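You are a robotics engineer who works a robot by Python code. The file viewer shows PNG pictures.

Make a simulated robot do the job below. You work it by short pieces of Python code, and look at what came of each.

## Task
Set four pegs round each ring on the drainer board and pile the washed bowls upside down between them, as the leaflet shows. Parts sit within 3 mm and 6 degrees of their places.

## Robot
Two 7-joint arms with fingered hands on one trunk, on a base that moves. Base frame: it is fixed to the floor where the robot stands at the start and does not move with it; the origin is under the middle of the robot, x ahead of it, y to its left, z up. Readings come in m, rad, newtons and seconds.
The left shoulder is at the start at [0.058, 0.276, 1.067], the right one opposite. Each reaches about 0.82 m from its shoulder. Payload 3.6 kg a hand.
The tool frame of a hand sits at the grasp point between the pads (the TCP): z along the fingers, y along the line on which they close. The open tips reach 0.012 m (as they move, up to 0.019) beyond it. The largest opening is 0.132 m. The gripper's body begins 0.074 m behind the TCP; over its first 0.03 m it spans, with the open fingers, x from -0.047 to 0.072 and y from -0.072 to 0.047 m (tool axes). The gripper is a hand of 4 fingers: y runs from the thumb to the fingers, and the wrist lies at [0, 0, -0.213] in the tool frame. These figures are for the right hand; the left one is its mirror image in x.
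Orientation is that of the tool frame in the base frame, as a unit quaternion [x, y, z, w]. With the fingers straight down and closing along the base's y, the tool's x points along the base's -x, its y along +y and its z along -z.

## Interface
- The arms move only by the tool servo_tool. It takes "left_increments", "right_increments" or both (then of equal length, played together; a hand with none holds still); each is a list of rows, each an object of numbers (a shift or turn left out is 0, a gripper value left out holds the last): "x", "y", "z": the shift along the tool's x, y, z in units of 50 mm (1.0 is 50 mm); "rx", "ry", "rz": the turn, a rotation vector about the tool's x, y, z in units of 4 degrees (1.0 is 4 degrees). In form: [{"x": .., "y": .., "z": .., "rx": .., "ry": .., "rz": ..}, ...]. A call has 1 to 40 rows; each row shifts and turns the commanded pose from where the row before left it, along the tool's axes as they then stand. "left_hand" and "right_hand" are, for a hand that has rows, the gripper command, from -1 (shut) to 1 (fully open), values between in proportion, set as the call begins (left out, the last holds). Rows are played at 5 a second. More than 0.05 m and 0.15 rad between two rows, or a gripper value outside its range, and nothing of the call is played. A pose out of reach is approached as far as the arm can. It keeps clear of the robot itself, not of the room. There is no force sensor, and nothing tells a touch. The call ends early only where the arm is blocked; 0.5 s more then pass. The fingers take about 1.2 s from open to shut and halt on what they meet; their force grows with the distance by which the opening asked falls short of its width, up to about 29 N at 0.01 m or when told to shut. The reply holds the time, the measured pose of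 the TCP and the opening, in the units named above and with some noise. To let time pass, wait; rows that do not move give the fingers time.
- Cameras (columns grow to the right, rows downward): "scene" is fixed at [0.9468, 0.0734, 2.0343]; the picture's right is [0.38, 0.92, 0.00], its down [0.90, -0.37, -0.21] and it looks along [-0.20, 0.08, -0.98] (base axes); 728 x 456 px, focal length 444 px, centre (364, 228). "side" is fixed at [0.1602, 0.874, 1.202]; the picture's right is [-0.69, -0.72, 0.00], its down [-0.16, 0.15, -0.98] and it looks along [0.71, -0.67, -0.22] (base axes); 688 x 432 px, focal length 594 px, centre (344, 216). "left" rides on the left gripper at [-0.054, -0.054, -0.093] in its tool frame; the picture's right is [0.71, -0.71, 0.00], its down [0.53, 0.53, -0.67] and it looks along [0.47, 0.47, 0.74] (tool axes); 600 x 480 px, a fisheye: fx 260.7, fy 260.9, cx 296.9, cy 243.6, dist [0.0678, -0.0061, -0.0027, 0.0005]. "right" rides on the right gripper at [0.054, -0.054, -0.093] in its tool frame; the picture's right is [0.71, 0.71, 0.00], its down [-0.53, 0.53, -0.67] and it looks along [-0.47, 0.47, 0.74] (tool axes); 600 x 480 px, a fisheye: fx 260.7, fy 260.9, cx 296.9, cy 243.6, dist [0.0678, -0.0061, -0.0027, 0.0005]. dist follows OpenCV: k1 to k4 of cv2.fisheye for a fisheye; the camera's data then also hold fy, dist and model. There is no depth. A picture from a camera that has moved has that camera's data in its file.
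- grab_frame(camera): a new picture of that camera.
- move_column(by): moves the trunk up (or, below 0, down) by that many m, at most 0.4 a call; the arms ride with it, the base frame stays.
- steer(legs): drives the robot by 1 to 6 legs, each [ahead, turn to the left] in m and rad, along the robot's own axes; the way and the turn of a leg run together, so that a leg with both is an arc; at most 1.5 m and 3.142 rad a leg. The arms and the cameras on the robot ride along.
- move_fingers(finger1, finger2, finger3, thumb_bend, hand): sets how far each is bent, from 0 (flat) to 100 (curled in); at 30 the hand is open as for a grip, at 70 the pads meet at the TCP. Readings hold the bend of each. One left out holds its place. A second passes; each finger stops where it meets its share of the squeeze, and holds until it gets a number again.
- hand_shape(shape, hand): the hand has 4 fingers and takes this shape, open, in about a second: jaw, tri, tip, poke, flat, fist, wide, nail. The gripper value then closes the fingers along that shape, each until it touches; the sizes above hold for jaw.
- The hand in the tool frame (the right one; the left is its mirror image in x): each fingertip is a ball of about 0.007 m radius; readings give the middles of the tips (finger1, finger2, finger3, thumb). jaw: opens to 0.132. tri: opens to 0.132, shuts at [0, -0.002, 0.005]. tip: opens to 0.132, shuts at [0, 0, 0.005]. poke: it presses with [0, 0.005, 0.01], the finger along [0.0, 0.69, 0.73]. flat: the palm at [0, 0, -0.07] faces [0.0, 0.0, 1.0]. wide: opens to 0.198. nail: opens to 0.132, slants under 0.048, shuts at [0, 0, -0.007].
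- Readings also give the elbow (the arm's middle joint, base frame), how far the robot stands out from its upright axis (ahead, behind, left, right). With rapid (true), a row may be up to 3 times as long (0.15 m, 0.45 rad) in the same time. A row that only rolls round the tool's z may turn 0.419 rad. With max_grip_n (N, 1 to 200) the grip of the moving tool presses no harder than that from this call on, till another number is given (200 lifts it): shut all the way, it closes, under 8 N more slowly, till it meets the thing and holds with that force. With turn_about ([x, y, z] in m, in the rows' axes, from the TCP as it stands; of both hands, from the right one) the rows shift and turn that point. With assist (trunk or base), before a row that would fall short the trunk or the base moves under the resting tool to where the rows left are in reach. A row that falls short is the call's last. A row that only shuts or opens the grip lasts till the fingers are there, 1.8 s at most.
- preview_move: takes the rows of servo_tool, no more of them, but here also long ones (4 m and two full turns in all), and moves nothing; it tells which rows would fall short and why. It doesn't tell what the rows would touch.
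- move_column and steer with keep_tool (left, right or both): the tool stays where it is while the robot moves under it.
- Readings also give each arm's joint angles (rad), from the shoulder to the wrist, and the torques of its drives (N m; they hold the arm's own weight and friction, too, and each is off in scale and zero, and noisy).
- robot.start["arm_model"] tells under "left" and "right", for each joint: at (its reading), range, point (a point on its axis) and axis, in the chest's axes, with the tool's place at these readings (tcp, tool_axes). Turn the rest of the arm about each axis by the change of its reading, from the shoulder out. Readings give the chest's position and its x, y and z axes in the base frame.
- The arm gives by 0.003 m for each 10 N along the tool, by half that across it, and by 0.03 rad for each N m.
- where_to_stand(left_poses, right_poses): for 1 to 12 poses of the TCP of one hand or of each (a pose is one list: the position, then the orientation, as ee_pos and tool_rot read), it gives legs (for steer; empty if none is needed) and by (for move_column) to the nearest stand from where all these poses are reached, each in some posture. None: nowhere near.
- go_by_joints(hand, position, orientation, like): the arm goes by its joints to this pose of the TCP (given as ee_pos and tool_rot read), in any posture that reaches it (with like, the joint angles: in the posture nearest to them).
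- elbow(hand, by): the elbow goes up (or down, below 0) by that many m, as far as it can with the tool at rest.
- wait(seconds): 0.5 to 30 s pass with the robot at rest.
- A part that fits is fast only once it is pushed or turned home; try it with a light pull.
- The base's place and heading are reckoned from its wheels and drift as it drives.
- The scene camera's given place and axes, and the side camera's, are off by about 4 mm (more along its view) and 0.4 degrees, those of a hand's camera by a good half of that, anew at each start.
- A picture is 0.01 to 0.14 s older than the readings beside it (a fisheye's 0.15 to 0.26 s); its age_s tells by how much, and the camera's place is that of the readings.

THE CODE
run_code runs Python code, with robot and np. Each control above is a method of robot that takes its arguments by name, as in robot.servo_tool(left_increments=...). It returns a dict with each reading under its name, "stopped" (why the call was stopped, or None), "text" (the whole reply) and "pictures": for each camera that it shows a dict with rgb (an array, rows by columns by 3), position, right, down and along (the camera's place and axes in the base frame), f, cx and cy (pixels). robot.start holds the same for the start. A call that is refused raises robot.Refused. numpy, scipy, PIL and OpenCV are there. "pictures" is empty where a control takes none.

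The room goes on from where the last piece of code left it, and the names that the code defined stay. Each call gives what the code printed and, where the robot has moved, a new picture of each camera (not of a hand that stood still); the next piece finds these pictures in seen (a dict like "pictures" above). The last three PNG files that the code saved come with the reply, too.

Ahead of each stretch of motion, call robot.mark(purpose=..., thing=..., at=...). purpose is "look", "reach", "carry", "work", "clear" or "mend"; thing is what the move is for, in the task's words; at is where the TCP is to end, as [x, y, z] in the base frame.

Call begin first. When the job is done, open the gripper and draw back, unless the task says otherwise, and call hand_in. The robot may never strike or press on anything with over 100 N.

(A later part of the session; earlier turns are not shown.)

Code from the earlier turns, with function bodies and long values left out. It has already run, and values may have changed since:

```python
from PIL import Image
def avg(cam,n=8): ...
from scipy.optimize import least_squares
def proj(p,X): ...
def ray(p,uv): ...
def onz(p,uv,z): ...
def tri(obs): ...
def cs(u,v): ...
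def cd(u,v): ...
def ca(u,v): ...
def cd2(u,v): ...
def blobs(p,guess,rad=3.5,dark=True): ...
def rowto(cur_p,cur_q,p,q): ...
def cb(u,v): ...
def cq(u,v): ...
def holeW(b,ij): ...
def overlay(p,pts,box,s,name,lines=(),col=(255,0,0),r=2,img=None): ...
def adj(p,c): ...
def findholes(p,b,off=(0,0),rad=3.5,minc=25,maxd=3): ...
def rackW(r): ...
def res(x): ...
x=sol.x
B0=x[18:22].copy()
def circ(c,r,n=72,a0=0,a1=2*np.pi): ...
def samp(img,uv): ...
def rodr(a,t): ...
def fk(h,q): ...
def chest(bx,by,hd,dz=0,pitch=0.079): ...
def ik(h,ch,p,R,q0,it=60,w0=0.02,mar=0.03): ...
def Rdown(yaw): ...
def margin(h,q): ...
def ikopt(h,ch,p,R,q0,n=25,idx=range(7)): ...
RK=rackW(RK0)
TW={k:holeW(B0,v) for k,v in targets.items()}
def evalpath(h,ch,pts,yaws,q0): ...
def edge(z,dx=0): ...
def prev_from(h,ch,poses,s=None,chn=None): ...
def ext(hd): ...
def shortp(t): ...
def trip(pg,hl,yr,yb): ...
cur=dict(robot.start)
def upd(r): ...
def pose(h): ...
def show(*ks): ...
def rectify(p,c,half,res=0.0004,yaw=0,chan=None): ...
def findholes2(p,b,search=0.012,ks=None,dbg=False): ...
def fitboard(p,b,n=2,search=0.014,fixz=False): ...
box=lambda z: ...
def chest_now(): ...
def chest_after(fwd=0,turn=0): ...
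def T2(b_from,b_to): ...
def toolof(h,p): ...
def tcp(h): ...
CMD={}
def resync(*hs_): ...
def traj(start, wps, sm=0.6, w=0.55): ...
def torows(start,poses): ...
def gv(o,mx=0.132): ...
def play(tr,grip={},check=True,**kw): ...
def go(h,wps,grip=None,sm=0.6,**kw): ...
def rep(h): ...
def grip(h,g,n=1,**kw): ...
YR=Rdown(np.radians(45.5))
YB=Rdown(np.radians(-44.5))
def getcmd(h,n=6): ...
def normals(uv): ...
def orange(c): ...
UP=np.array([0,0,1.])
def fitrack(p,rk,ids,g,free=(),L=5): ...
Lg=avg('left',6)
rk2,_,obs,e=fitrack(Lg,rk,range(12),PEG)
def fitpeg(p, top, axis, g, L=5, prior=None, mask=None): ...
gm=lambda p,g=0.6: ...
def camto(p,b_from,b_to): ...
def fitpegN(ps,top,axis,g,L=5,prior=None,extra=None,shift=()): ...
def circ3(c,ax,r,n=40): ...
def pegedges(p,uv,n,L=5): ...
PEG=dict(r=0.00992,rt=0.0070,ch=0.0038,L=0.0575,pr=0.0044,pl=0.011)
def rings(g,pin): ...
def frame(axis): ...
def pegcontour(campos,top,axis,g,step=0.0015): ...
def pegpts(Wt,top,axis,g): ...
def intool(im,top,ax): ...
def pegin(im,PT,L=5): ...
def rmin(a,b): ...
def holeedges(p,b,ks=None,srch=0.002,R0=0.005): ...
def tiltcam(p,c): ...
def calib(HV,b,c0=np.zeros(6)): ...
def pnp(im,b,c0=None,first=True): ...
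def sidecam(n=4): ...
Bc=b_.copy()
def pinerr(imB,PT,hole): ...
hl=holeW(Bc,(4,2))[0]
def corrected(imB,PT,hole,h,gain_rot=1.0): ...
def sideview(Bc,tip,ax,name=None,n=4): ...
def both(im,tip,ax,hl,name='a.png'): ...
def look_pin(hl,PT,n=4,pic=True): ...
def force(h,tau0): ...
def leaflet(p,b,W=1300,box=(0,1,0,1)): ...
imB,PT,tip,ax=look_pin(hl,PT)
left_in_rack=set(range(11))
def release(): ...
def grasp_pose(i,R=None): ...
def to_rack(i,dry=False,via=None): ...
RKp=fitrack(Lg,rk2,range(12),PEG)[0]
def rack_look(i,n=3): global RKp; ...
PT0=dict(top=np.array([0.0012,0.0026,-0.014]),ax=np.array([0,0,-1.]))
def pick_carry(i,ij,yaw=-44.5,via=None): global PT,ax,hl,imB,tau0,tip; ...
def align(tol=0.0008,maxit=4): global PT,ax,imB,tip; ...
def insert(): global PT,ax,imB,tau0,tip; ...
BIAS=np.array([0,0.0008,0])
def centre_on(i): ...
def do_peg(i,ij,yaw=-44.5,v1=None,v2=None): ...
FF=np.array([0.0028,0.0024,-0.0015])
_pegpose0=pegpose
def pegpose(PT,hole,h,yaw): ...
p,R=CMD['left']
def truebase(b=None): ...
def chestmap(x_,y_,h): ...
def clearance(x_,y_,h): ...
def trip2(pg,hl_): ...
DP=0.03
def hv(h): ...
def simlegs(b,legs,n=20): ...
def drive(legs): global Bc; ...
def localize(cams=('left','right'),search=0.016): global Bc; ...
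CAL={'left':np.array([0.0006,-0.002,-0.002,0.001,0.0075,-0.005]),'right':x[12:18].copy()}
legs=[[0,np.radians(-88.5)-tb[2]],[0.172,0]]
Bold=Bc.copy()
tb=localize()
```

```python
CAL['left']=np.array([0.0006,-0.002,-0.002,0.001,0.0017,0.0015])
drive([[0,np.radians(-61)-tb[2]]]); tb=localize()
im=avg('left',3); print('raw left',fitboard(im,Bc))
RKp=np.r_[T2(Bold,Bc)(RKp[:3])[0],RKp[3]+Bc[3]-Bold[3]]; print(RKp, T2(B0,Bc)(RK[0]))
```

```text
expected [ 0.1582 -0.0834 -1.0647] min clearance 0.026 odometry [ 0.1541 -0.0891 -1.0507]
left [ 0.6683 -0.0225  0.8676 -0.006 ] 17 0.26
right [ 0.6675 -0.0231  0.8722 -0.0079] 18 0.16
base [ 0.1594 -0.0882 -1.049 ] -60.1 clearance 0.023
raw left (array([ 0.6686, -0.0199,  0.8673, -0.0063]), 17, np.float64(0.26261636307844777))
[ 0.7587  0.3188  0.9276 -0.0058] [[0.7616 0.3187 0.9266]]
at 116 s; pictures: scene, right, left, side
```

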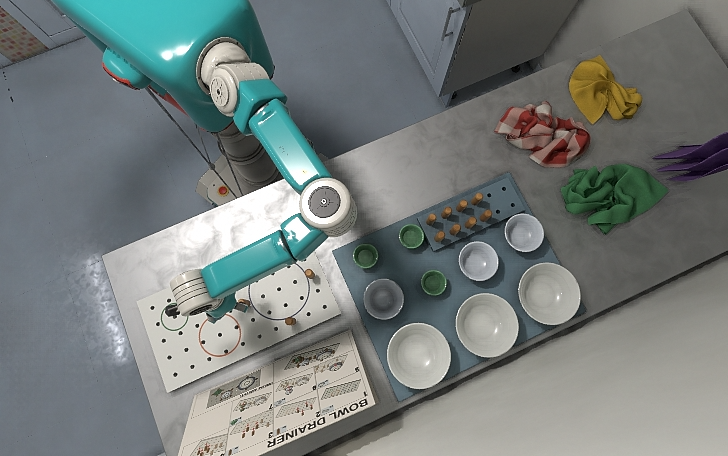

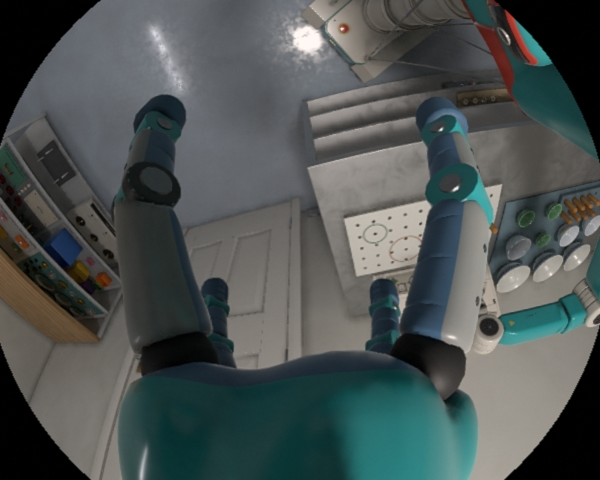

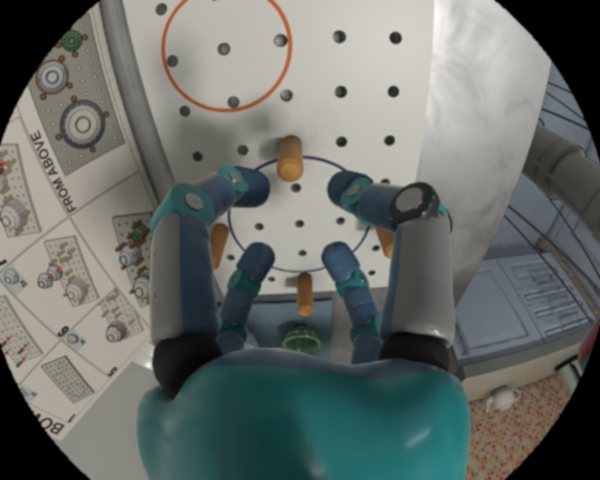

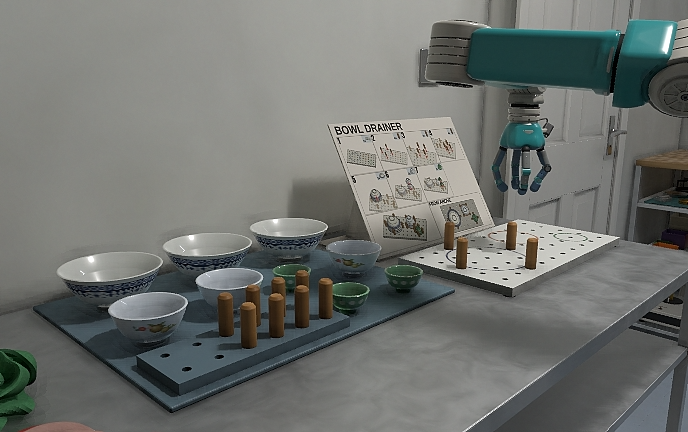

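```python
Bc=np.array([0.6685,-0.0212,0.8672,-0.0063]); RKp=np.r_[T2(Bold,Bc)(fitrack(Lg,rk2,range(12),PEG)[0][:3])[0],0.008+Bc[3]-Bold[3]]
CMD['left']=getcmd('left'); print(CMD['left'][0],tcp('left')[0])
Image.fromarray(leaflet(avg('left',6),Bc,1100)).save('a.png')
YR=Rdown(np.radians(44.7)); YB=Rdown(np.radians(-45.3))
for i,ij in ((9,(7,4)),(3,(9,1))):
    print(i,shortp(prev_from('left',chest_now(),trip2(rackW(RKp)[i],holeW(Bc,ij)[0]),s=cur)))
```

```text
[ 0.753  -0.2095  1.0011] [ 0.7522 -0.2086  1.002 ]
9 OK
3 OK
at 116 s; pictures: scene, side, a.png
```

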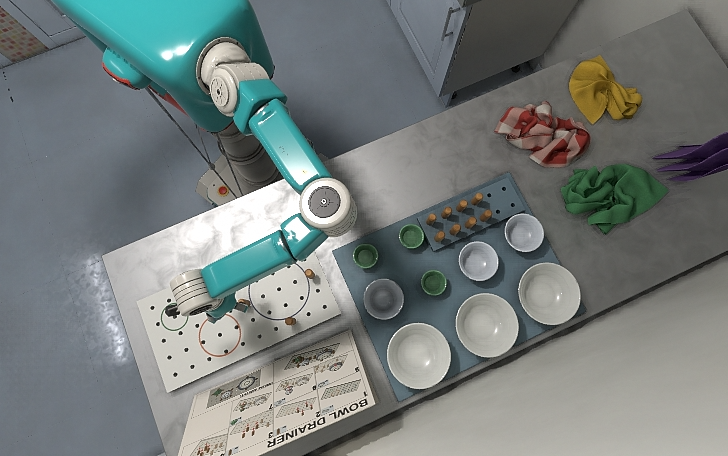

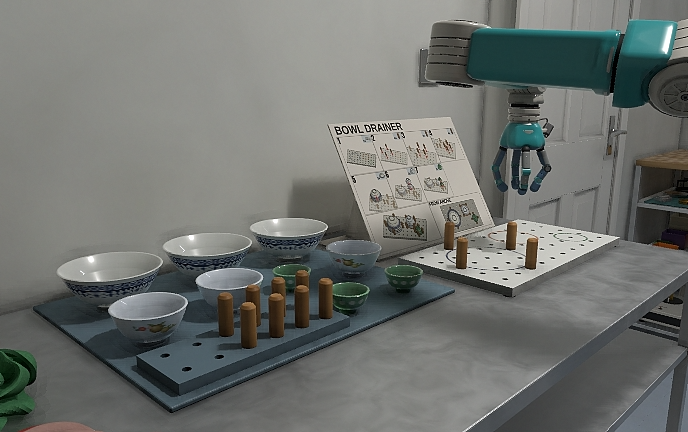

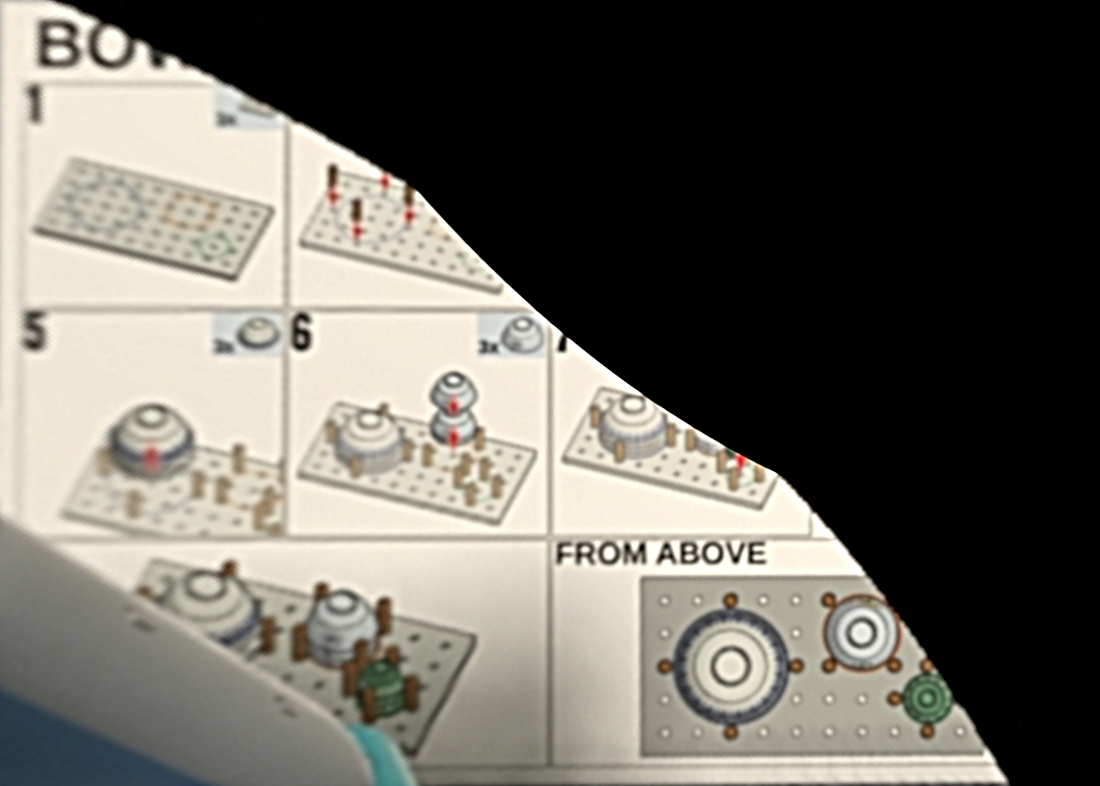

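```python
def align(tol=0.0011,maxit=4):
    global imB,PT,tip,ax
    for it in range(maxit):
        e=tip-hl-BIAS; lean=np.degrees(np.linalg.norm(ax[:2]))
        if np.linalg.norm(e[:2])<tol and lean<1.8 and e[2]<0.0075: return True
        tgt=hl+BIAS+np.r_[e[:2]*(0.15 if it==0 else 0.3),0]
        p,R=corrected(imB,PT,tgt,min(0.003,max(e[2]-0.0007,0.0018)),0.85 if lean>1.0 else 0)
        go('left',[(p,R,0.025)],sm=0.3); imB,PT,tip,ax=look_pin(hl,PT,pic=False)
    e=tip-hl-BIAS; return np.linalg.norm(e[:2])<tol
def setyaw(yaw):
    global BIAS,FF
    Rz=rodr([0,0,1],np.radians(yaw+45)); BIAS=Rz@np.array([0,0.0008,0]); FF=Rz@np.array([0.002,0.0012,-0.0008])
setyaw(-45.3)
do_peg(9,(5,2),-45.3)
```

```text
left tcp [0.8088 0.4545 0.9164] err mm [-3.1 -0.3  2.9] rot err deg [-0.03 -0.04 -0.15] open 0.0429 t 121.2
left_joint angles [-0.281, 1.557, -2.264, 0.586, 1.058, 1.251, -1.864]
peg in tool mm [  0.9   0.6 -11.2] move mm [ 1.1 -1.2  0. ] fit 0.194 [ 0.7571  0.3195  0.9276 -0.0049]
left tcp [0.8109 0.455  0.9151] err mm [-2.   1.3  1.6] rot err deg [-0.08 -0.04 -0.12] open 0.0429 t 121.8
peg in tool mm [  1.5   0.  -11.5] move mm [ 1.1 -2.   0. ] fit 0.221 [ 0.7592  0.3192  0.9266 -0.0047]
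left tcp [0.8111 0.4519 0.9147] err mm [-2.8 -0.   1.2] rot err deg [ 0.   -0.09 -0.09] open 0.0429 t 122.6
left tcp [0.8109 0.452  0.9146] err mm [-3.   0.1  1.1] rot err deg [-0.03 -0.08 -0.07] open 0.0139 t 124.3
peg top [  2.1   4.5 -10.5] bottom [ 1.5  4.1 47. ] axis [0.6 0.4] 90 0.263
Traceback (most recent call last):
  File "code50", line 10, in do_peg
    to_rack(i,via=v1); show('left_joint angles'); centre_on(i); pick_carry(i,ij,yaw,via=v2)
                                                                ~~~~~~~~~~^^^^^^^^^^^^^^^^^
  File "code48", line 10, in pick_carry
    go('left',[(p+[0,0,0.014],R,0.05),(np.r_[p[:2],1.008],R,0.12),(mid,Rdown(np.radians((45.5+yaw)/2)),0.22),(np.r_[g[:2],1.005],Rg,0.22),(g+[0,0,0.015],Rg,0.11),(g,Rg,0.05)])
    ~~^^^^^^^^^^^^^^^^^^^^^^^^^^^^^^^^^^^^^^^^^^^^^^^^^^^^^^^^^^^^^^^^^^^^^^^^^^^^^^^^^^^^^^^^^^^^^^^^^^^^^^^^^^^^^^^^^^^^^^^^^^^^^^^^^^^^^^^^^^^^^^^^^^^^^^^^^^^^^^^^^^^^^^^^^
  File "code20", line 44, in go
    r=play({h:traj(CMD[h],wps,sm)},{} if grip is None else {h:grip},**kw); rep(h); return r
  File "code20", line 38, in play
    if 'fall short' in t: raise RuntimeError(t[:600])
                          ^^^^^^^^^^^^^^^^^^^^^^^^^^^
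RuntimeError: left hand would fall short: row 26, 27, 28 (row 26: joint 1, 2 at its end (1 is at the shoulder); short by 0.01 m and 0.0 rad; another posture of the arm reaches the last pose; with assist the robot looks for a place from which the rows are in reach)
left fingertips at the last pose, as now bent (base frame): [[0.769, -0.259, 0.924], [0.769, -0.237, 0.924], [0.75, -0.24, 0.925], [0.75, -0.256, 0.924]]
at 124 s; pictures: scene, left, side
```

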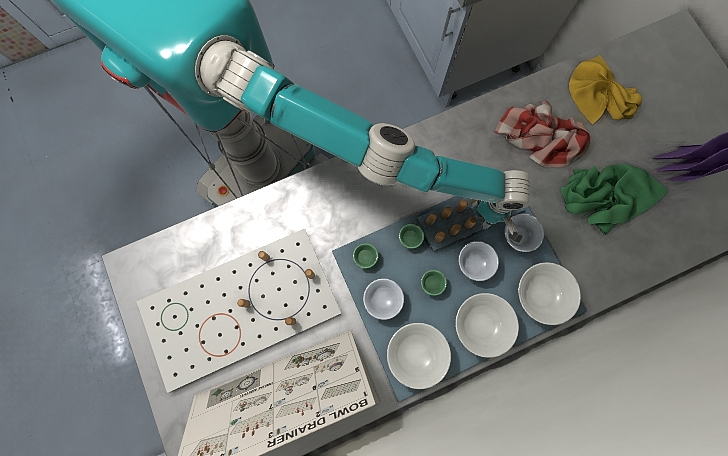

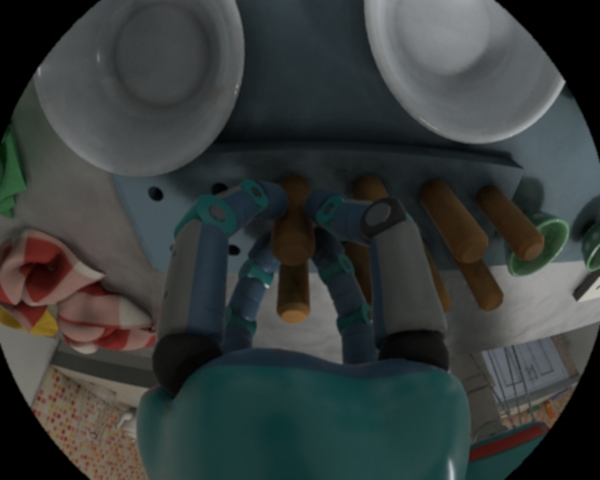

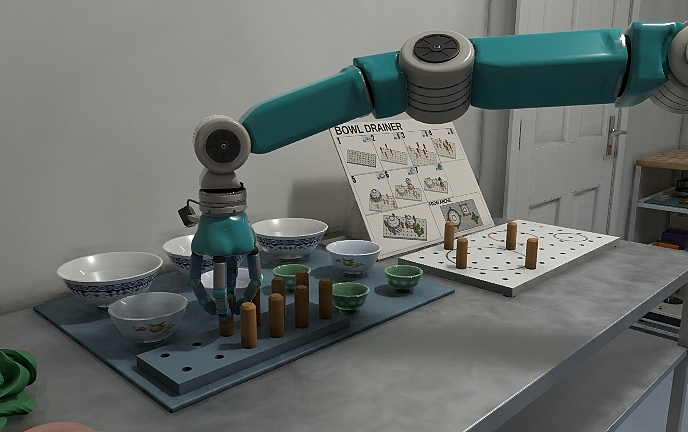

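```python
def check(h,wps,sm=0.6):
    t=traj(CMD[h],wps,sm); 
    if len(t)>40: t=t[1::2]+([t[-1]] if len(t)%2 else [])
    return shortp(robot.preview_move(**{h+'_increments':torows(CMD[h],t)})['text'])
def carry_wps(g,Rg,yaw,bulge,zc=1.008,p=None,R=None):
    if p is None: p,R=CMD['left']
    w=[(p+[0,0,0.014],R,0.05),(np.r_[p[:2],1.008],R,0.12)]
    for s in (0.25,0.5,0.75):
        q=p*(1-s)+g*s; q[0]+=bulge*4*s*(1-s); q[2]=1.008+(zc-1.008)*4*s*(1-s); w.append((q,Rdown(np.radians(44.7*(1-s)+yaw*s)),0.22))
    return w+[(np.r_[g[:2],1.005],Rg,0.22),(g+[0,0,0.015],Rg,0.11),(g,Rg,0.05)]
g,Rg=pegpose(PT0,hl,0.008,-45.3); show('left_joint angles','left_elbow')
for b_,zc in ((0.08,1.008),(0.12,1.008),(0.15,1.02),(0.04,1.07),(0.1,1.07),(-0.05,1.008),(-0.05,1.1)):
    print(b_,zc,check('left',carry_wps(g,Rg,-45.3,b_,zc)))
```

```text
left_joint angles [-0.311, 1.573, -2.159, 0.593, 0.979, 1.227, -1.848]
left_elbow [0.6538, 0.2232, 1.2097]
0.08 1.008 row 26, 27, 28 (row 26: joint 1, 2 at its end (1 is at the shoulder) | short by 0.01 m and 0.0 rad
0.12 1.008 OK
0.15 1.02 OK
0.04 1.07 row 26, 27, 28 (row 26: joint 1, 2 at its end (1 is at the shoulder) | short by 0.01 m and 0.0 rad
0.1 1.07 row 27, 28, 29 (row 27: joint 1, 2 at its end (1 is at the shoulder) | short by 0.01 m and 0.0 rad
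-0.05 1.008 row 26, 27, 28 (row 26: joint 1, 2 at its end (1 is at the shoulder) | short by 0.01 m and 0.0 rad
-0.05 1.1 row 26, 27, 28 (row 26: joint 1, 2 at its end (1 is at the shoulder) | short by 0.01 m and 0.0 rad
at 124 s; pictures: scene, side
```

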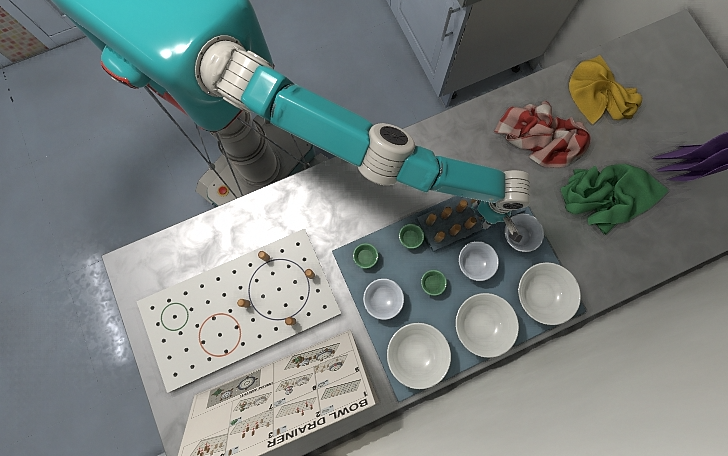

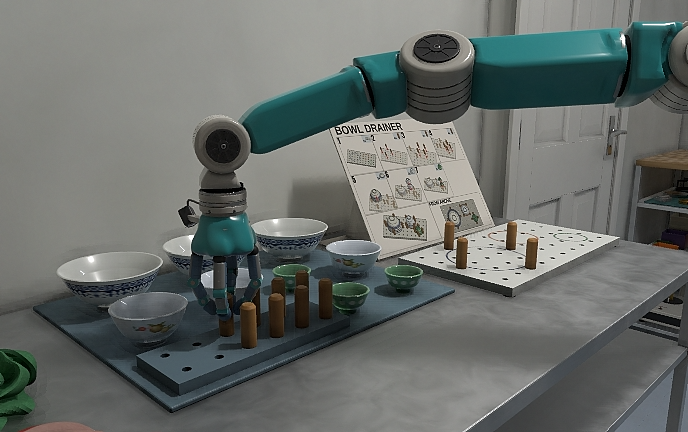

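```python
def simik(h,q,poses,ch=None):
    ch=ch or chest_now(); out=[]; q=np.array(q)
    for p,R in poses:
        q,e,P=ik(h,ch,p,R,q,mar=0.0); out.append(np.r_[q,e,P[3]])
    return np.array(out)
w=carry_wps(g,Rg,-45.3,0.14); print(check('left',w)); print(simik('left',cur['left_joint angles'],traj(CMD['left'],w))[::4].round(2))
go('left',w); show('left_joint angles','left_elbow')
imB,PT,tip,ax=look_pin(hl,PT,pic=False)
if align(): print('seated',insert())
```

```text
OK
[[-0.32  1.56 -2.16  0.57  0.98  1.23 -1.83  0.    0.65  0.23  1.21]
 [-0.32  1.7  -2.18  0.67  0.96  1.3  -1.87  0.    0.66  0.21  1.25]
 [ 0.11  2.01 -1.95  0.95  0.28  1.09 -1.76  0.    0.66  0.18  1.33]
 [ 0.23  2.09 -1.38  1.17 -0.45  1.   -1.44  0.    0.66  0.16  1.35]
 [ 0.32  2.01 -0.94  1.42 -0.98  1.1  -1.15  0.    0.67  0.15  1.34]
 [ 0.54  1.73 -0.71  1.64 -1.4   1.36 -0.91  0.    0.7   0.12  1.27]
 [ 0.76  1.4  -0.75  1.71 -1.63  1.54 -0.81  0.    0.72  0.04  1.21]
 [ 0.69  1.34 -0.8   1.67 -1.71  1.44 -0.82  0.    0.72  0.04  1.18]]
left tcp [ 0.7557 -0.2463  0.9289] err mm [-2.4  2.  -0. ] rot err deg [0.04 0.1  0.03] open 0.0139 t 130.8
left_joint angles [0.637, 1.309, -0.707, 1.684, -1.745, 1.487, -0.819]
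left_elbow [0.7207, 0.0414, 1.1695]
peg top [ -0.7   5.7 -11.9] bottom [ 2.6  4.2 45.5] axis [-3.3  1.4] 81 0.225
pin-hole mm [0.03 3.56 5.38] lean deg [ 3.35 -1.48]
left tcp [ 0.7531 -0.2475  0.9254] err mm [-2.2  1.8 -1.2] rot err deg [ 0.22 -0.08  0.14] open 0.0143 t 131.9
peg top [ -1.2   4.8 -12.9] bottom [ 2.4  4.  44.5] axis [-3.6  0.8] 71 0.159
pin-hole mm [0.52 2.33 3.48] lean deg [ 0.27 -0.96]
left tcp [ 0.7527 -0.2492  0.9253] err mm [-2.2  1.2 -0.5] rot err deg [0.16 0.1  0.13] open 0.0143 t 132.8
peg top [ -1.5   4.1 -13.5] bottom [ 2.   3.9 43.9] axis [-3.5  0.3] 72 0.173
pin-hole mm [ 0.35 -0.46  3.99] lean deg [-0.19 -1.28]
left tcp [ 0.7529 -0.247   0.9256] err mm [-1.9  1.5  0.7] rot err deg [ 0.24 -0.11  0.2 ] open 0.0142 t 133.7
peg top [ -1.3   4.2 -13.3] bottom [ 2.1  3.9 44.1] axis [-3.4  0.3] 69 0.155
pin-hole mm [0.2  0.41 4.23] lean deg [-0.33 -0.13]
left tcp [ 0.7525 -0.2484  0.9096] err mm [-2.3  0.1  5.8] rot err deg [-0.07 -0.31  0.1 ] open 0.0143 t 135.6
F [ 0.2 -0.4  9.7]
peg top [ -1.5   4.1 -13.6] bottom [ 2.6  4.2 43.8] axis [-4.1 -0.2] 62 0.178
pin-hole mm [ -0.33   0.51 -12.31] lean deg [-0.26 -0.69]
seated True
at 136 s; pictures: scene, left, side
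```

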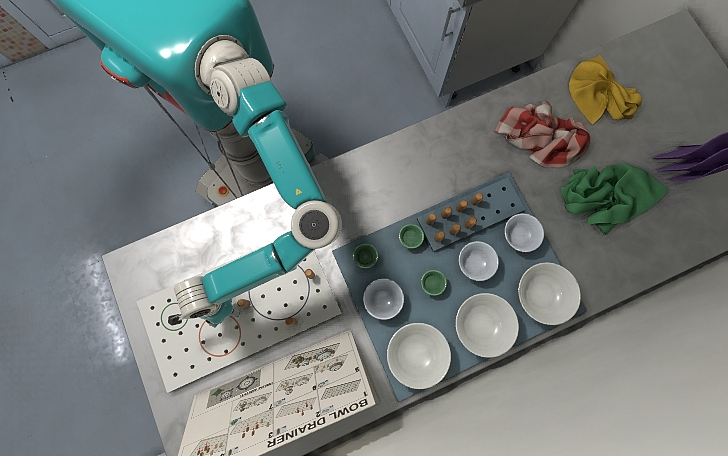

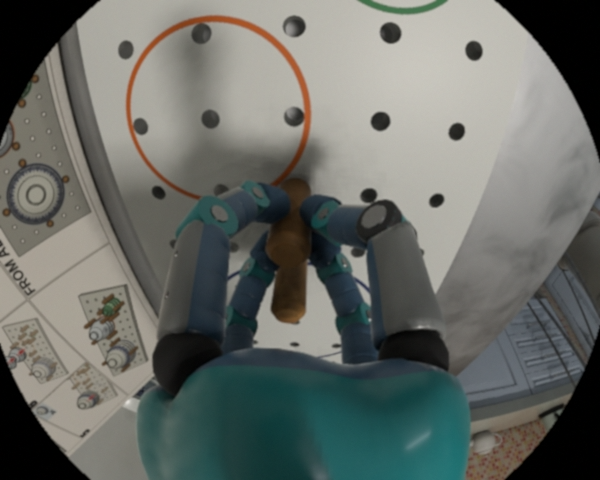

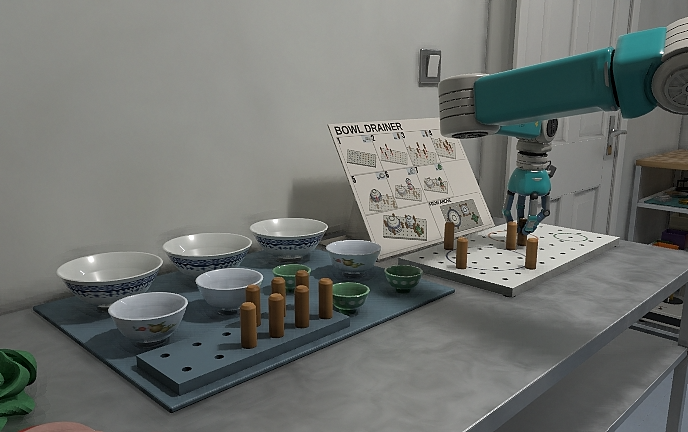

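```python
def rack_wps(i,bulge,yaw0,p=None,R=None):
    if p is None: p,R=CMD['left']
    g,Rg=grasp_pose(i); w=[(np.r_[p[:2],0.975],R,0.1)]
    for s in (0.25,0.5,0.75):
        q=p*(1-s)+g*s; q[0]+=bulge*4*s*(1-s); q[2]=0.975+0.012*4*s*(1-s); w.append((q,Rdown(np.radians(yaw0*(1-s)+44.7*s)),0.22))
    return w+[(np.r_[g[:2],0.975],Rg,0.22),(g,Rg,0.09)]
def yawof(R): return np.degrees(np.arctan2(-R[1,0],-R[0,0]))
def score(h,q0,S):
    m=min(margin(h,q[:7]).min() for q in S); st_=np.abs(np.diff(np.r_[[q0],S[:,:7]],axis=0)).max()
    return m,st_,S[:,7].max()
def plan_peg(i,ij,yaw,verbose=False):
    g,Rg=pegpose(PT0,holeW(Bc,ij)[0],0.008,yaw); q0=np.array(cur['left_joint angles']); best=None
    for b1 in (0.02,0.06,0.10):
        w1=rack_wps(i,b1,yawof(CMD['left'][1])); S1=simik('left',q0,traj(CMD['left'],w1)); m1,s1,e1=score('left',q0,S1)
        if e1>1e-3: continue
        for b2 in (0.02,0.06,0.10,0.14):
            if (w1[-1][0][0]+g[0])/2+b2>0.93: continue
            w2=carry_wps(g,Rg,yaw,b2,p=w1[-1][0],R=w1[-1][1]); S2=simik('left',S1[-1,:7],traj(w1[-1][:2],w2)); m2,s2,e2=score('left',S1[-1,:7],S2)
            if e2>1e-3: continue
            c=-min(m1,m2,0.3)*3+max(s1,s2,0.2)*2+(b1+b2)*1.0+0.15*abs(S2[-1,0]-1.1)
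            if verbose: print(b1,b2,round(c,2),np.round([m1,m2,s1,s2],2),S1[-1,:7].round(2),S2[-1,:7].round(2))
            if best is None or c<best[0]: best=(c,b1,b2,min(m1,m2),max(s1,s2))
    print('plan',np.round(best,2)); return best[1],best[2]
def do_peg(i,ij,yaw=-45.3):
    global hl,PT,imB,tip,ax
    setyaw(yaw); b1,b2=plan_peg(i,ij,yaw); w=rack_wps(i,b1,yawof(CMD['left'][1]))
    robot.mark(purpose='reach',thing='peg',at=[float(v) for v in w[-1][0]]); go('left',w)
    err,d,r_=rack_look(i)
    if np.linalg.norm(err)>0.009: raise RuntimeError('rack far off')
    if np.linalg.norm(err)>0.0025: p,R=CMD['left']; go('left',[(p+err*0.8,R,0.02)],sm=0.3)
    grip('left',-1.0); left_in_rack.discard(i)
    if not 0.009<cur['left_opening']<0.024: raise RuntimeError('bad grip')
    hl=holeW(Bc,ij)[0]; g,Rg=pegpose(PT0,hl,0.008,yaw)
    robot.mark(purpose='carry',thing='peg',at=[float(g[0]),float(g[1]),0.909])
    for b in (b2,b2+0.03,0.14):
        w=carry_wps(g,Rg,yaw,b)
        if check('left',w)=='OK': break
    go('left',w); show('left_joint angles')
    im=avg('left',3); PT,_=pegin(im,PT0,L=9)
    imB,PT,tip,ax=look_pin(hl,PT,pic=False)
    if not align(): raise RuntimeError('not aligned')
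    if not insert(): raise RuntimeError('not seated')
    print('SEATED',ij)
AIM=np.array([0.0009,0.0026,0])
release(); do_peg(3,(5,4))
```

```text
open 0.0427
plan [0.89 0.1  0.1  0.   0.32]
left tcp [0.7586 0.4554 0.9126] err mm [-3.5  0.7 -0.9] rot err deg [ 0.06  0.02 -0.27] open 0.0411 t 142.4
peg in tool mm [  0.1   0.  -12.4] move mm [ 2.4 -1.3  0. ] fit 0.185 [ 0.7577  0.3203  0.925  -0.0061]
left tcp [0.762  0.4548 0.9138] err mm [-2.1  1.2  0.3] rot err deg [ 0.03  0.02 -0.21] open 0.0411 t 143.2
left tcp [0.762  0.4545 0.9136] err mm [-2.1  0.9  0.1] rot err deg [ 0.02  0.04 -0.16] open 0.0142 t 144.7
left tcp [ 0.8464 -0.2489  0.9284] err mm [-1.6 -0.1 -0.5] rot err deg [-0.14  0.01  0.03] open 0.0129 t 152.1
left_joint angles [0.672, 1.189, -0.571, 1.278, -1.829, 1.571, -1.162]
peg top [  4.8   5.1 -13.4] bottom [ 5.1  4.1 44.1] axis [-0.3  1. ] 100 0.158
peg top [  4.8   5.1 -13.4] bottom [ 5.1  4.1 44.1] axis [-0.3  1. ] 99 0.13
pin-hole mm [-0.65  3.27  6.93] lean deg [0.82 0.53]
left tcp [ 0.8475 -0.2495  0.9238] err mm [-1.2  1.5 -1.1] rot err deg [-0.12  0.06  0.03] open 0.0129 t 153.2
peg top [  4.8   5.1 -13.4] bottom [ 5.1  4.1 44.1] axis [-0.3  1. ] 91 0.155
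pin-hole mm [0.1  2.44 3.27] lean deg [0.79 0.47]
left tcp [ 0.8456 -0.2496  0.9237] err mm [-2.9  2.5 -0.6] rot err deg [-0.09  0.1  -0.01] open 0.0128 t 154.1
peg top [  4.6   5.  -13.3] bottom [ 5.3  4.1 44.2] axis [-0.7  0.8] 98 0.176
pin-hole mm [-0.99  1.25  2.19] lean deg [1.03 0.13]
left tcp [ 0.8472 -0.2525  0.9085] err mm [-1.3 -0.4  3.2] rot err deg [-0.22  0.02  0.02] open 0.0127 t 155.8
F [-0.9  1.5  4.7]
peg top [  4.8   4.7 -13.4] bottom [ 5.4  4.8 44.1] axis [-0.6 -0.1] 93 0.12
pin-hole mm [  0.07   1.24 -12.78] lean deg [ 0.16 -0.37]
SEATED (5, 4)
at 156 s; pictures: scene, left, side
```

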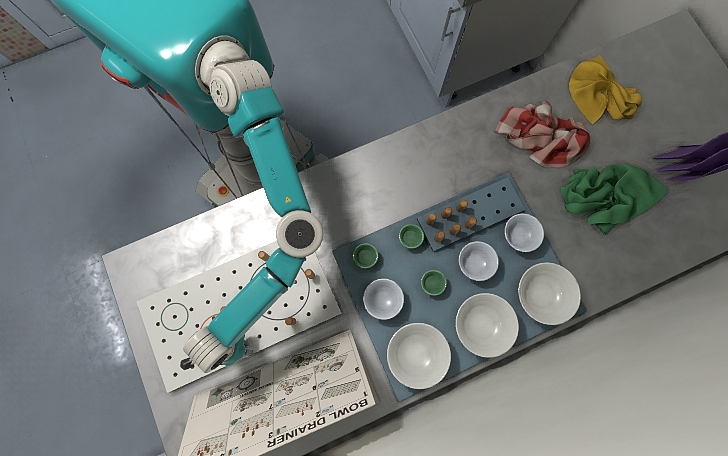

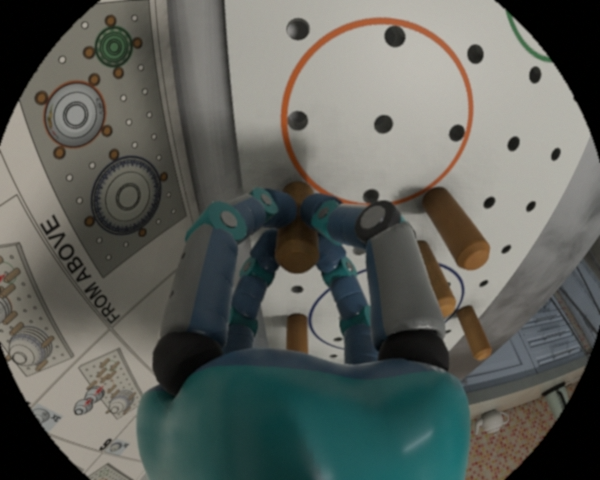

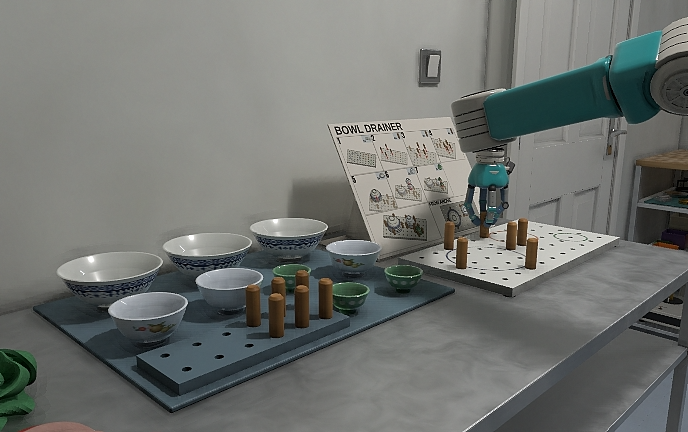

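```python
RKp[:2]+=[0.0015,-0.001]
def setyaw(yaw):
    global BIAS,FF
    Rz=rodr([0,0,1],np.radians(yaw+45)); BIAS=Rz@np.array([0,0.0008,0]); FF=Rz@np.array([0.001,-0.0005,0])+[0.0012,0,-0.0003]
release(); do_peg(8,(7,4))
```

```text
open 0.0435
plan [0.2  0.02 0.06 0.27 0.46]
left tcp [0.8126 0.4082 0.9139] err mm [-0.9 -0.3  0.4] rot err deg [0.04 0.15 0.06] open 0.0439 t 162.5
peg in tool mm [  1.9   3.7 -11.4] move mm [-1.5  0.   0. ] fit 0.158 [ 0.7581  0.3198  0.9253 -0.0067]
left tcp [0.8124 0.408  0.9144] err mm [-1.1 -0.5  0.9] rot err deg [0.04 0.15 0.06] open 0.0181 t 164.2
left tcp [ 0.8461 -0.3396  0.9294] err mm [-1.7  0.9  0. ] rot err deg [ 0.1   0.04 -0.01] open 0.0181 t 171.9
left_joint angles [0.965, 0.939, -0.707, 0.881, -1.929, 1.574, -1.246]
peg top [  1.2  -0.5 -12.9] bottom [ 2.4  2.5 44.5] axis [-1.2 -3. ] 91 0.186
peg top [  1.2  -0.5 -13. ] bottom [ 2.4  2.5 44.5] axis [-1.2 -3. ] 91 0.175
pin-hole mm [1.57 0.1  7.39] lean deg [-1.37 -3.21]
left tcp [ 0.8467 -0.3377  0.9257] err mm [-0.8 -0.4  0.6] rot err deg [ 0.11  0.17 -0.07] open 0.0187 t 173.0
peg top [  1.2  -0.4 -13.2] bottom [ 2.4  2.3 44.2] axis [-1.2 -2.7] 100 0.169
pin-hole mm [-0.31  0.35  4.91] lean deg [-0.04 -0.44]
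left tcp [ 0.8473 -0.3365  0.9084] err mm [-0.2  0.8  4.9] rot err deg [ 0.05 -0.01 -0.09] open 0.0192 t 174.9
F [0.6 0.8 6.9]
peg top [  1.2  -0.4 -13.7] bottom [ 2.3  2.3 43.7] axis [-1.1 -2.7] 106 0.167
pin-hole mm [ -0.39   0.54 -12.82] lean deg [-0.06 -0.12]
SEATED (7, 4)
at 175 s; pictures: scene, left, side
```

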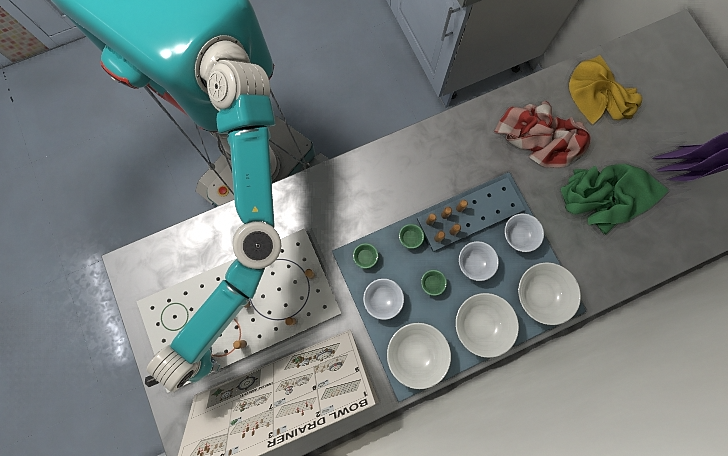

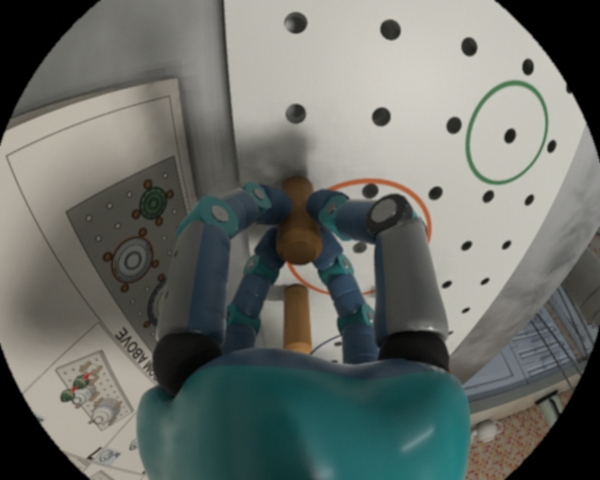

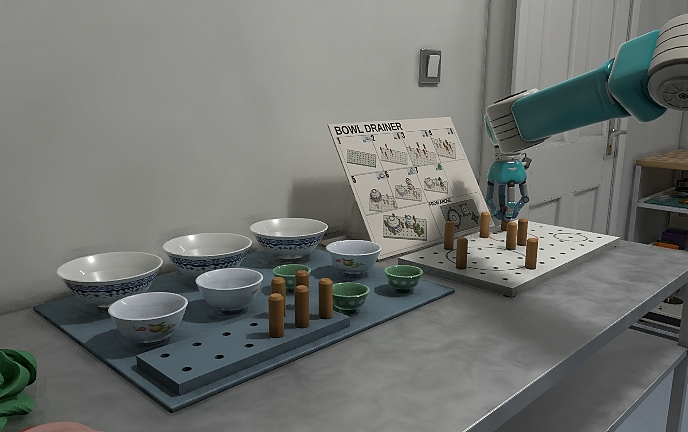

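```python
def rack_look(i,n=3):
    im=avg('left',n); rk=RKp.copy(); ids=sorted(left_in_rack)
    for it in range(3):
        obs=[]
        for j in ids:
            top=rackW(rk)[j]; Wt=pegcontour(im['position'],top,UP,PEG); uv=proj(im,pegpts(Wt,top,UP,PEG)); nn=normals(uv); off=pegedges(im,uv,nn,8 if it==0 else 2.5); ok=~np.isnan(off)
            obs.append((j,Wt[ok],nn[ok],uv[ok]+nn[ok]*off[ok,None]))
        f=lambda v:np.concatenate([((proj(im,pegpts(Wt,rackW(v)[j],UP,PEG))-e)*nn).sum(1) for j,Wt,nn,e in obs if len(e)]+[np.repeat([(v[2]-0.926)*200,(v[3]-RKp[3])*60],10)])
        s=least_squares(f,rk,loss='cauchy',f_scale=0.4 if it else 1.5,x_scale=0.001); rk=s.x
    pt,Rt=toolof('left',im); top=rackW(rk)[i]; d=Rt.T@(top-pt); err=(top-Rt@AIM-pt)*[1,1,0]
    print('peg in tool mm',(d*1e3).round(1),'move mm',(err*1e3).round(1),'fit',round(np.median(abs(s.fun)),3),rk); return err,d,rk
release(); do_peg(2,(7,2))
```

```text
open 0.0414
plan [1.1  0.02 0.06 0.   0.49]
left tcp [0.7624 0.4121 0.9138] err mm [-1.1  3.4  0.3] rot err deg [-0.   -0.07 -0.23] open 0.0416 t 182.0
peg in tool mm [  4.3   1.6 -12.4] move mm [-1.7 -3.1  0. ] fit 0.174 [ 0.7578  0.3202  0.9262 -0.0041]
left tcp [0.7592 0.4078 0.9136] err mm [-2.9  1.5  0.1] rot err deg [-0.02  0.03 -0.14] open 0.0416 t 183.1
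left tcp [0.7594 0.4076 0.9137] err mm [-2.7  1.4  0.2] rot err deg [-0.04  0.01 -0.15] open 0.0152 t 185.0
left tcp [ 0.7537 -0.3392  0.929 ] err mm [-4.   0.7 -0.4] rot err deg [ 0.04 -0.13 -0.13] open 0.0151 t 192.3
left_joint angles [0.808, 0.984, -0.646, 1.37, -1.936, 1.655, -0.888]
peg top [  6.3   5.2 -13.2] bottom [ 2.7  4.  44.2] axis [3.5 1.2] 87 0.195
peg top [  6.1   5.1 -13.4] bottom [ 2.7  4.  44. ] axis [3.5 1.1] 88 0.192
pin-hole mm [ 0.32 -0.67  6.91] lean deg [-1.72  3.07]
left tcp [ 0.7571 -0.3415  0.9262] err mm [-1.7 -0.3  0.9] rot err deg [ 0.07 -0.   -0.04] open 0.0151 t 193.4
peg top [  5.5   4.3 -13.9] bottom [ 2.4  4.  43.5] axis [3.  0.3] 81 0.237
pin-hole mm [1.16 1.23 4.52] lean deg [-0.48 -0.41]
left tcp [ 0.7557 -0.3406  0.9237] err mm [-2.3  0.9 -0.1] rot err deg [ 0.14 -0.08 -0.14] open 0.015 t 194.3
peg top [  5.5   4.4 -13.7] bottom [ 2.8  4.1 43.7] axis [2.7 0.3] 80 0.195
pin-hole mm [0.6  1.74 2.87] lean deg [-0.31 -0.65]
left tcp [ 0.7555 -0.3408  0.9237] err mm [-2.1  1.3  0.7] rot err deg [ 0.12 -0.06 -0.16] open 0.015 t 195.2
peg top [  5.8   4.8 -13.4] bottom [ 2.9  4.2 44.1] axis [2.8 0.5] 80 0.234
pin-hole mm [0.46 1.68 2.71] lean deg [-0.23 -0.38]
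left tcp [ 0.7548 -0.3409  0.9075] err mm [-2.8  1.3  4. ] rot err deg [-0.1  -0.15  0.04] open 0.0152 t 197.1
F [0.8 0.3 7.8]
peg top [  5.2   4.3 -14. ] bottom [ 3.3  4.2 43.5] axis [1.9 0.1] 96 0.252
pin-hole mm [ -0.43   1.54 -12.56] lean deg [-0.1 -1.2]
SEATED (7, 2)
at 197 s; pictures: scene, left, side
```

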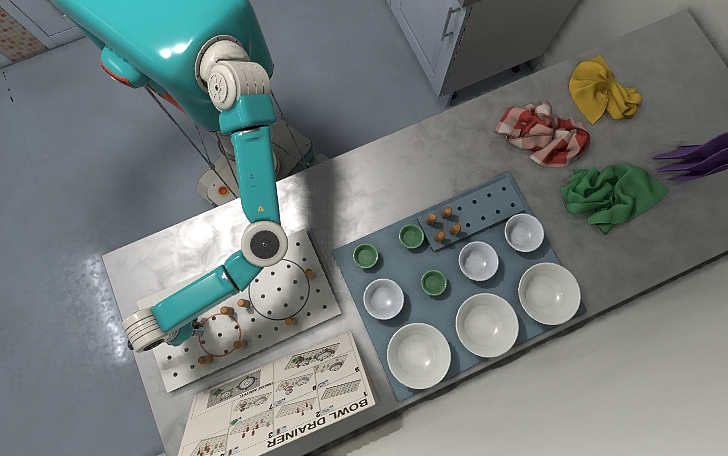

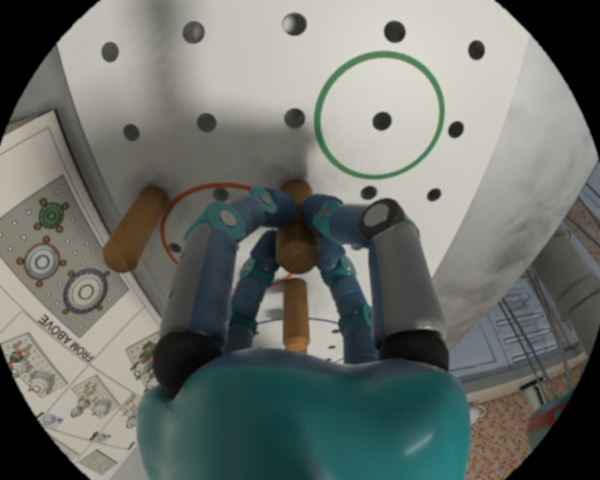

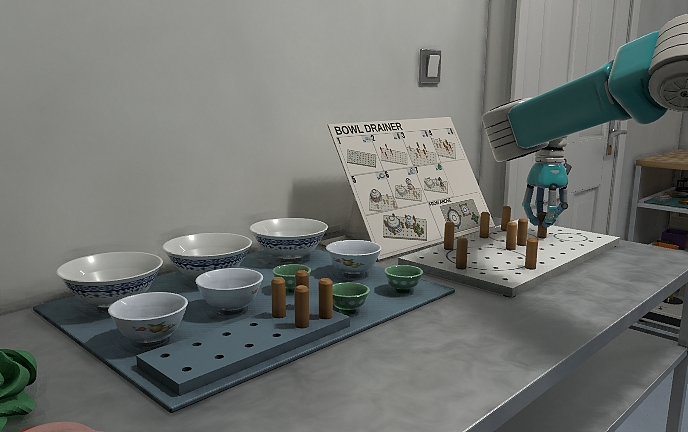

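```python
def setyaw(yaw):
    global BIAS,FF
    Rz=rodr([0,0,1],np.radians(yaw+45)); BIAS=Rz@np.array([0,0.001,0]); FF=Rz@np.array([0.001,-0.0003,0])+[0.0008,0,-0.0003]
align.__defaults__=(0.00125,4)
release(); do_peg(7,(7,1))
```

```text
open 0.0417
plan [1.33 0.1  0.14 0.   0.52]
left tcp [0.8107 0.3642 0.9142] err mm [-2.6  0.7  0.7] rot err deg [ 0.07 -0.1   0.  ] open 0.0425 t 204.2
peg in tool mm [  0.7   2.2 -11.2] move mm [ 0.4 -0.2  0. ] fit 0.215 [ 0.7584  0.3205  0.9253 -0.0057]
left tcp [0.8112 0.363  0.9127] err mm [-2.1 -0.5 -0.8] rot err deg [ 0.04 -0.08  0.  ] open 0.0143 t 205.9
left tcp [ 0.7103 -0.3392  0.9308] err mm [-2.   0.2  1.4] rot err deg [-0.23 -0.07  0.01] open 0.0151 t 212.8
left_joint angles [0.812, 1.026, -0.731, 1.548, -1.881, 1.628, -0.714]
peg top [ -1.    4.7 -12.2] bottom [ 1.8  3.3 45.2] axis [-2.8  1.4] 97 0.199
peg top [ -1.    4.7 -12.3] bottom [ 1.8  3.3 45.1] axis [-2.8  1.4] 94 0.197
pin-hole mm [0.06 0.29 7.4 ] lean deg [ 2.86 -0.86]
left tcp [ 0.7069 -0.338   0.9246] err mm [-3.   0.1 -0.4] rot err deg [ 0.13  0.1  -0.08] open 0.015 t 213.9
peg top [ -0.9   4.7 -12.3] bottom [ 1.8  3.3 45.1] axis [-2.7  1.4] 95 0.164
pin-hole mm [-1.12  1.42  2.43] lean deg [ 0.52 -0.34]
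left tcp [ 0.707  -0.3383  0.9091] err mm [-2.9 -0.1  3.3] rot err deg [ 0.09  0.   -0.03] open 0.0151 t 215.8
F [-0.8  2.1  6.7]
peg top [ -0.9   4.3 -12.9] bottom [ 1.7  3.3 44.6] axis [-2.6  1. ] 104 0.162
pin-hole mm [ -0.36   1.   -12.78] lean deg [ 0.15 -0.47]
SEATED (7, 1)
at 216 s; pictures: scene, left, side
```

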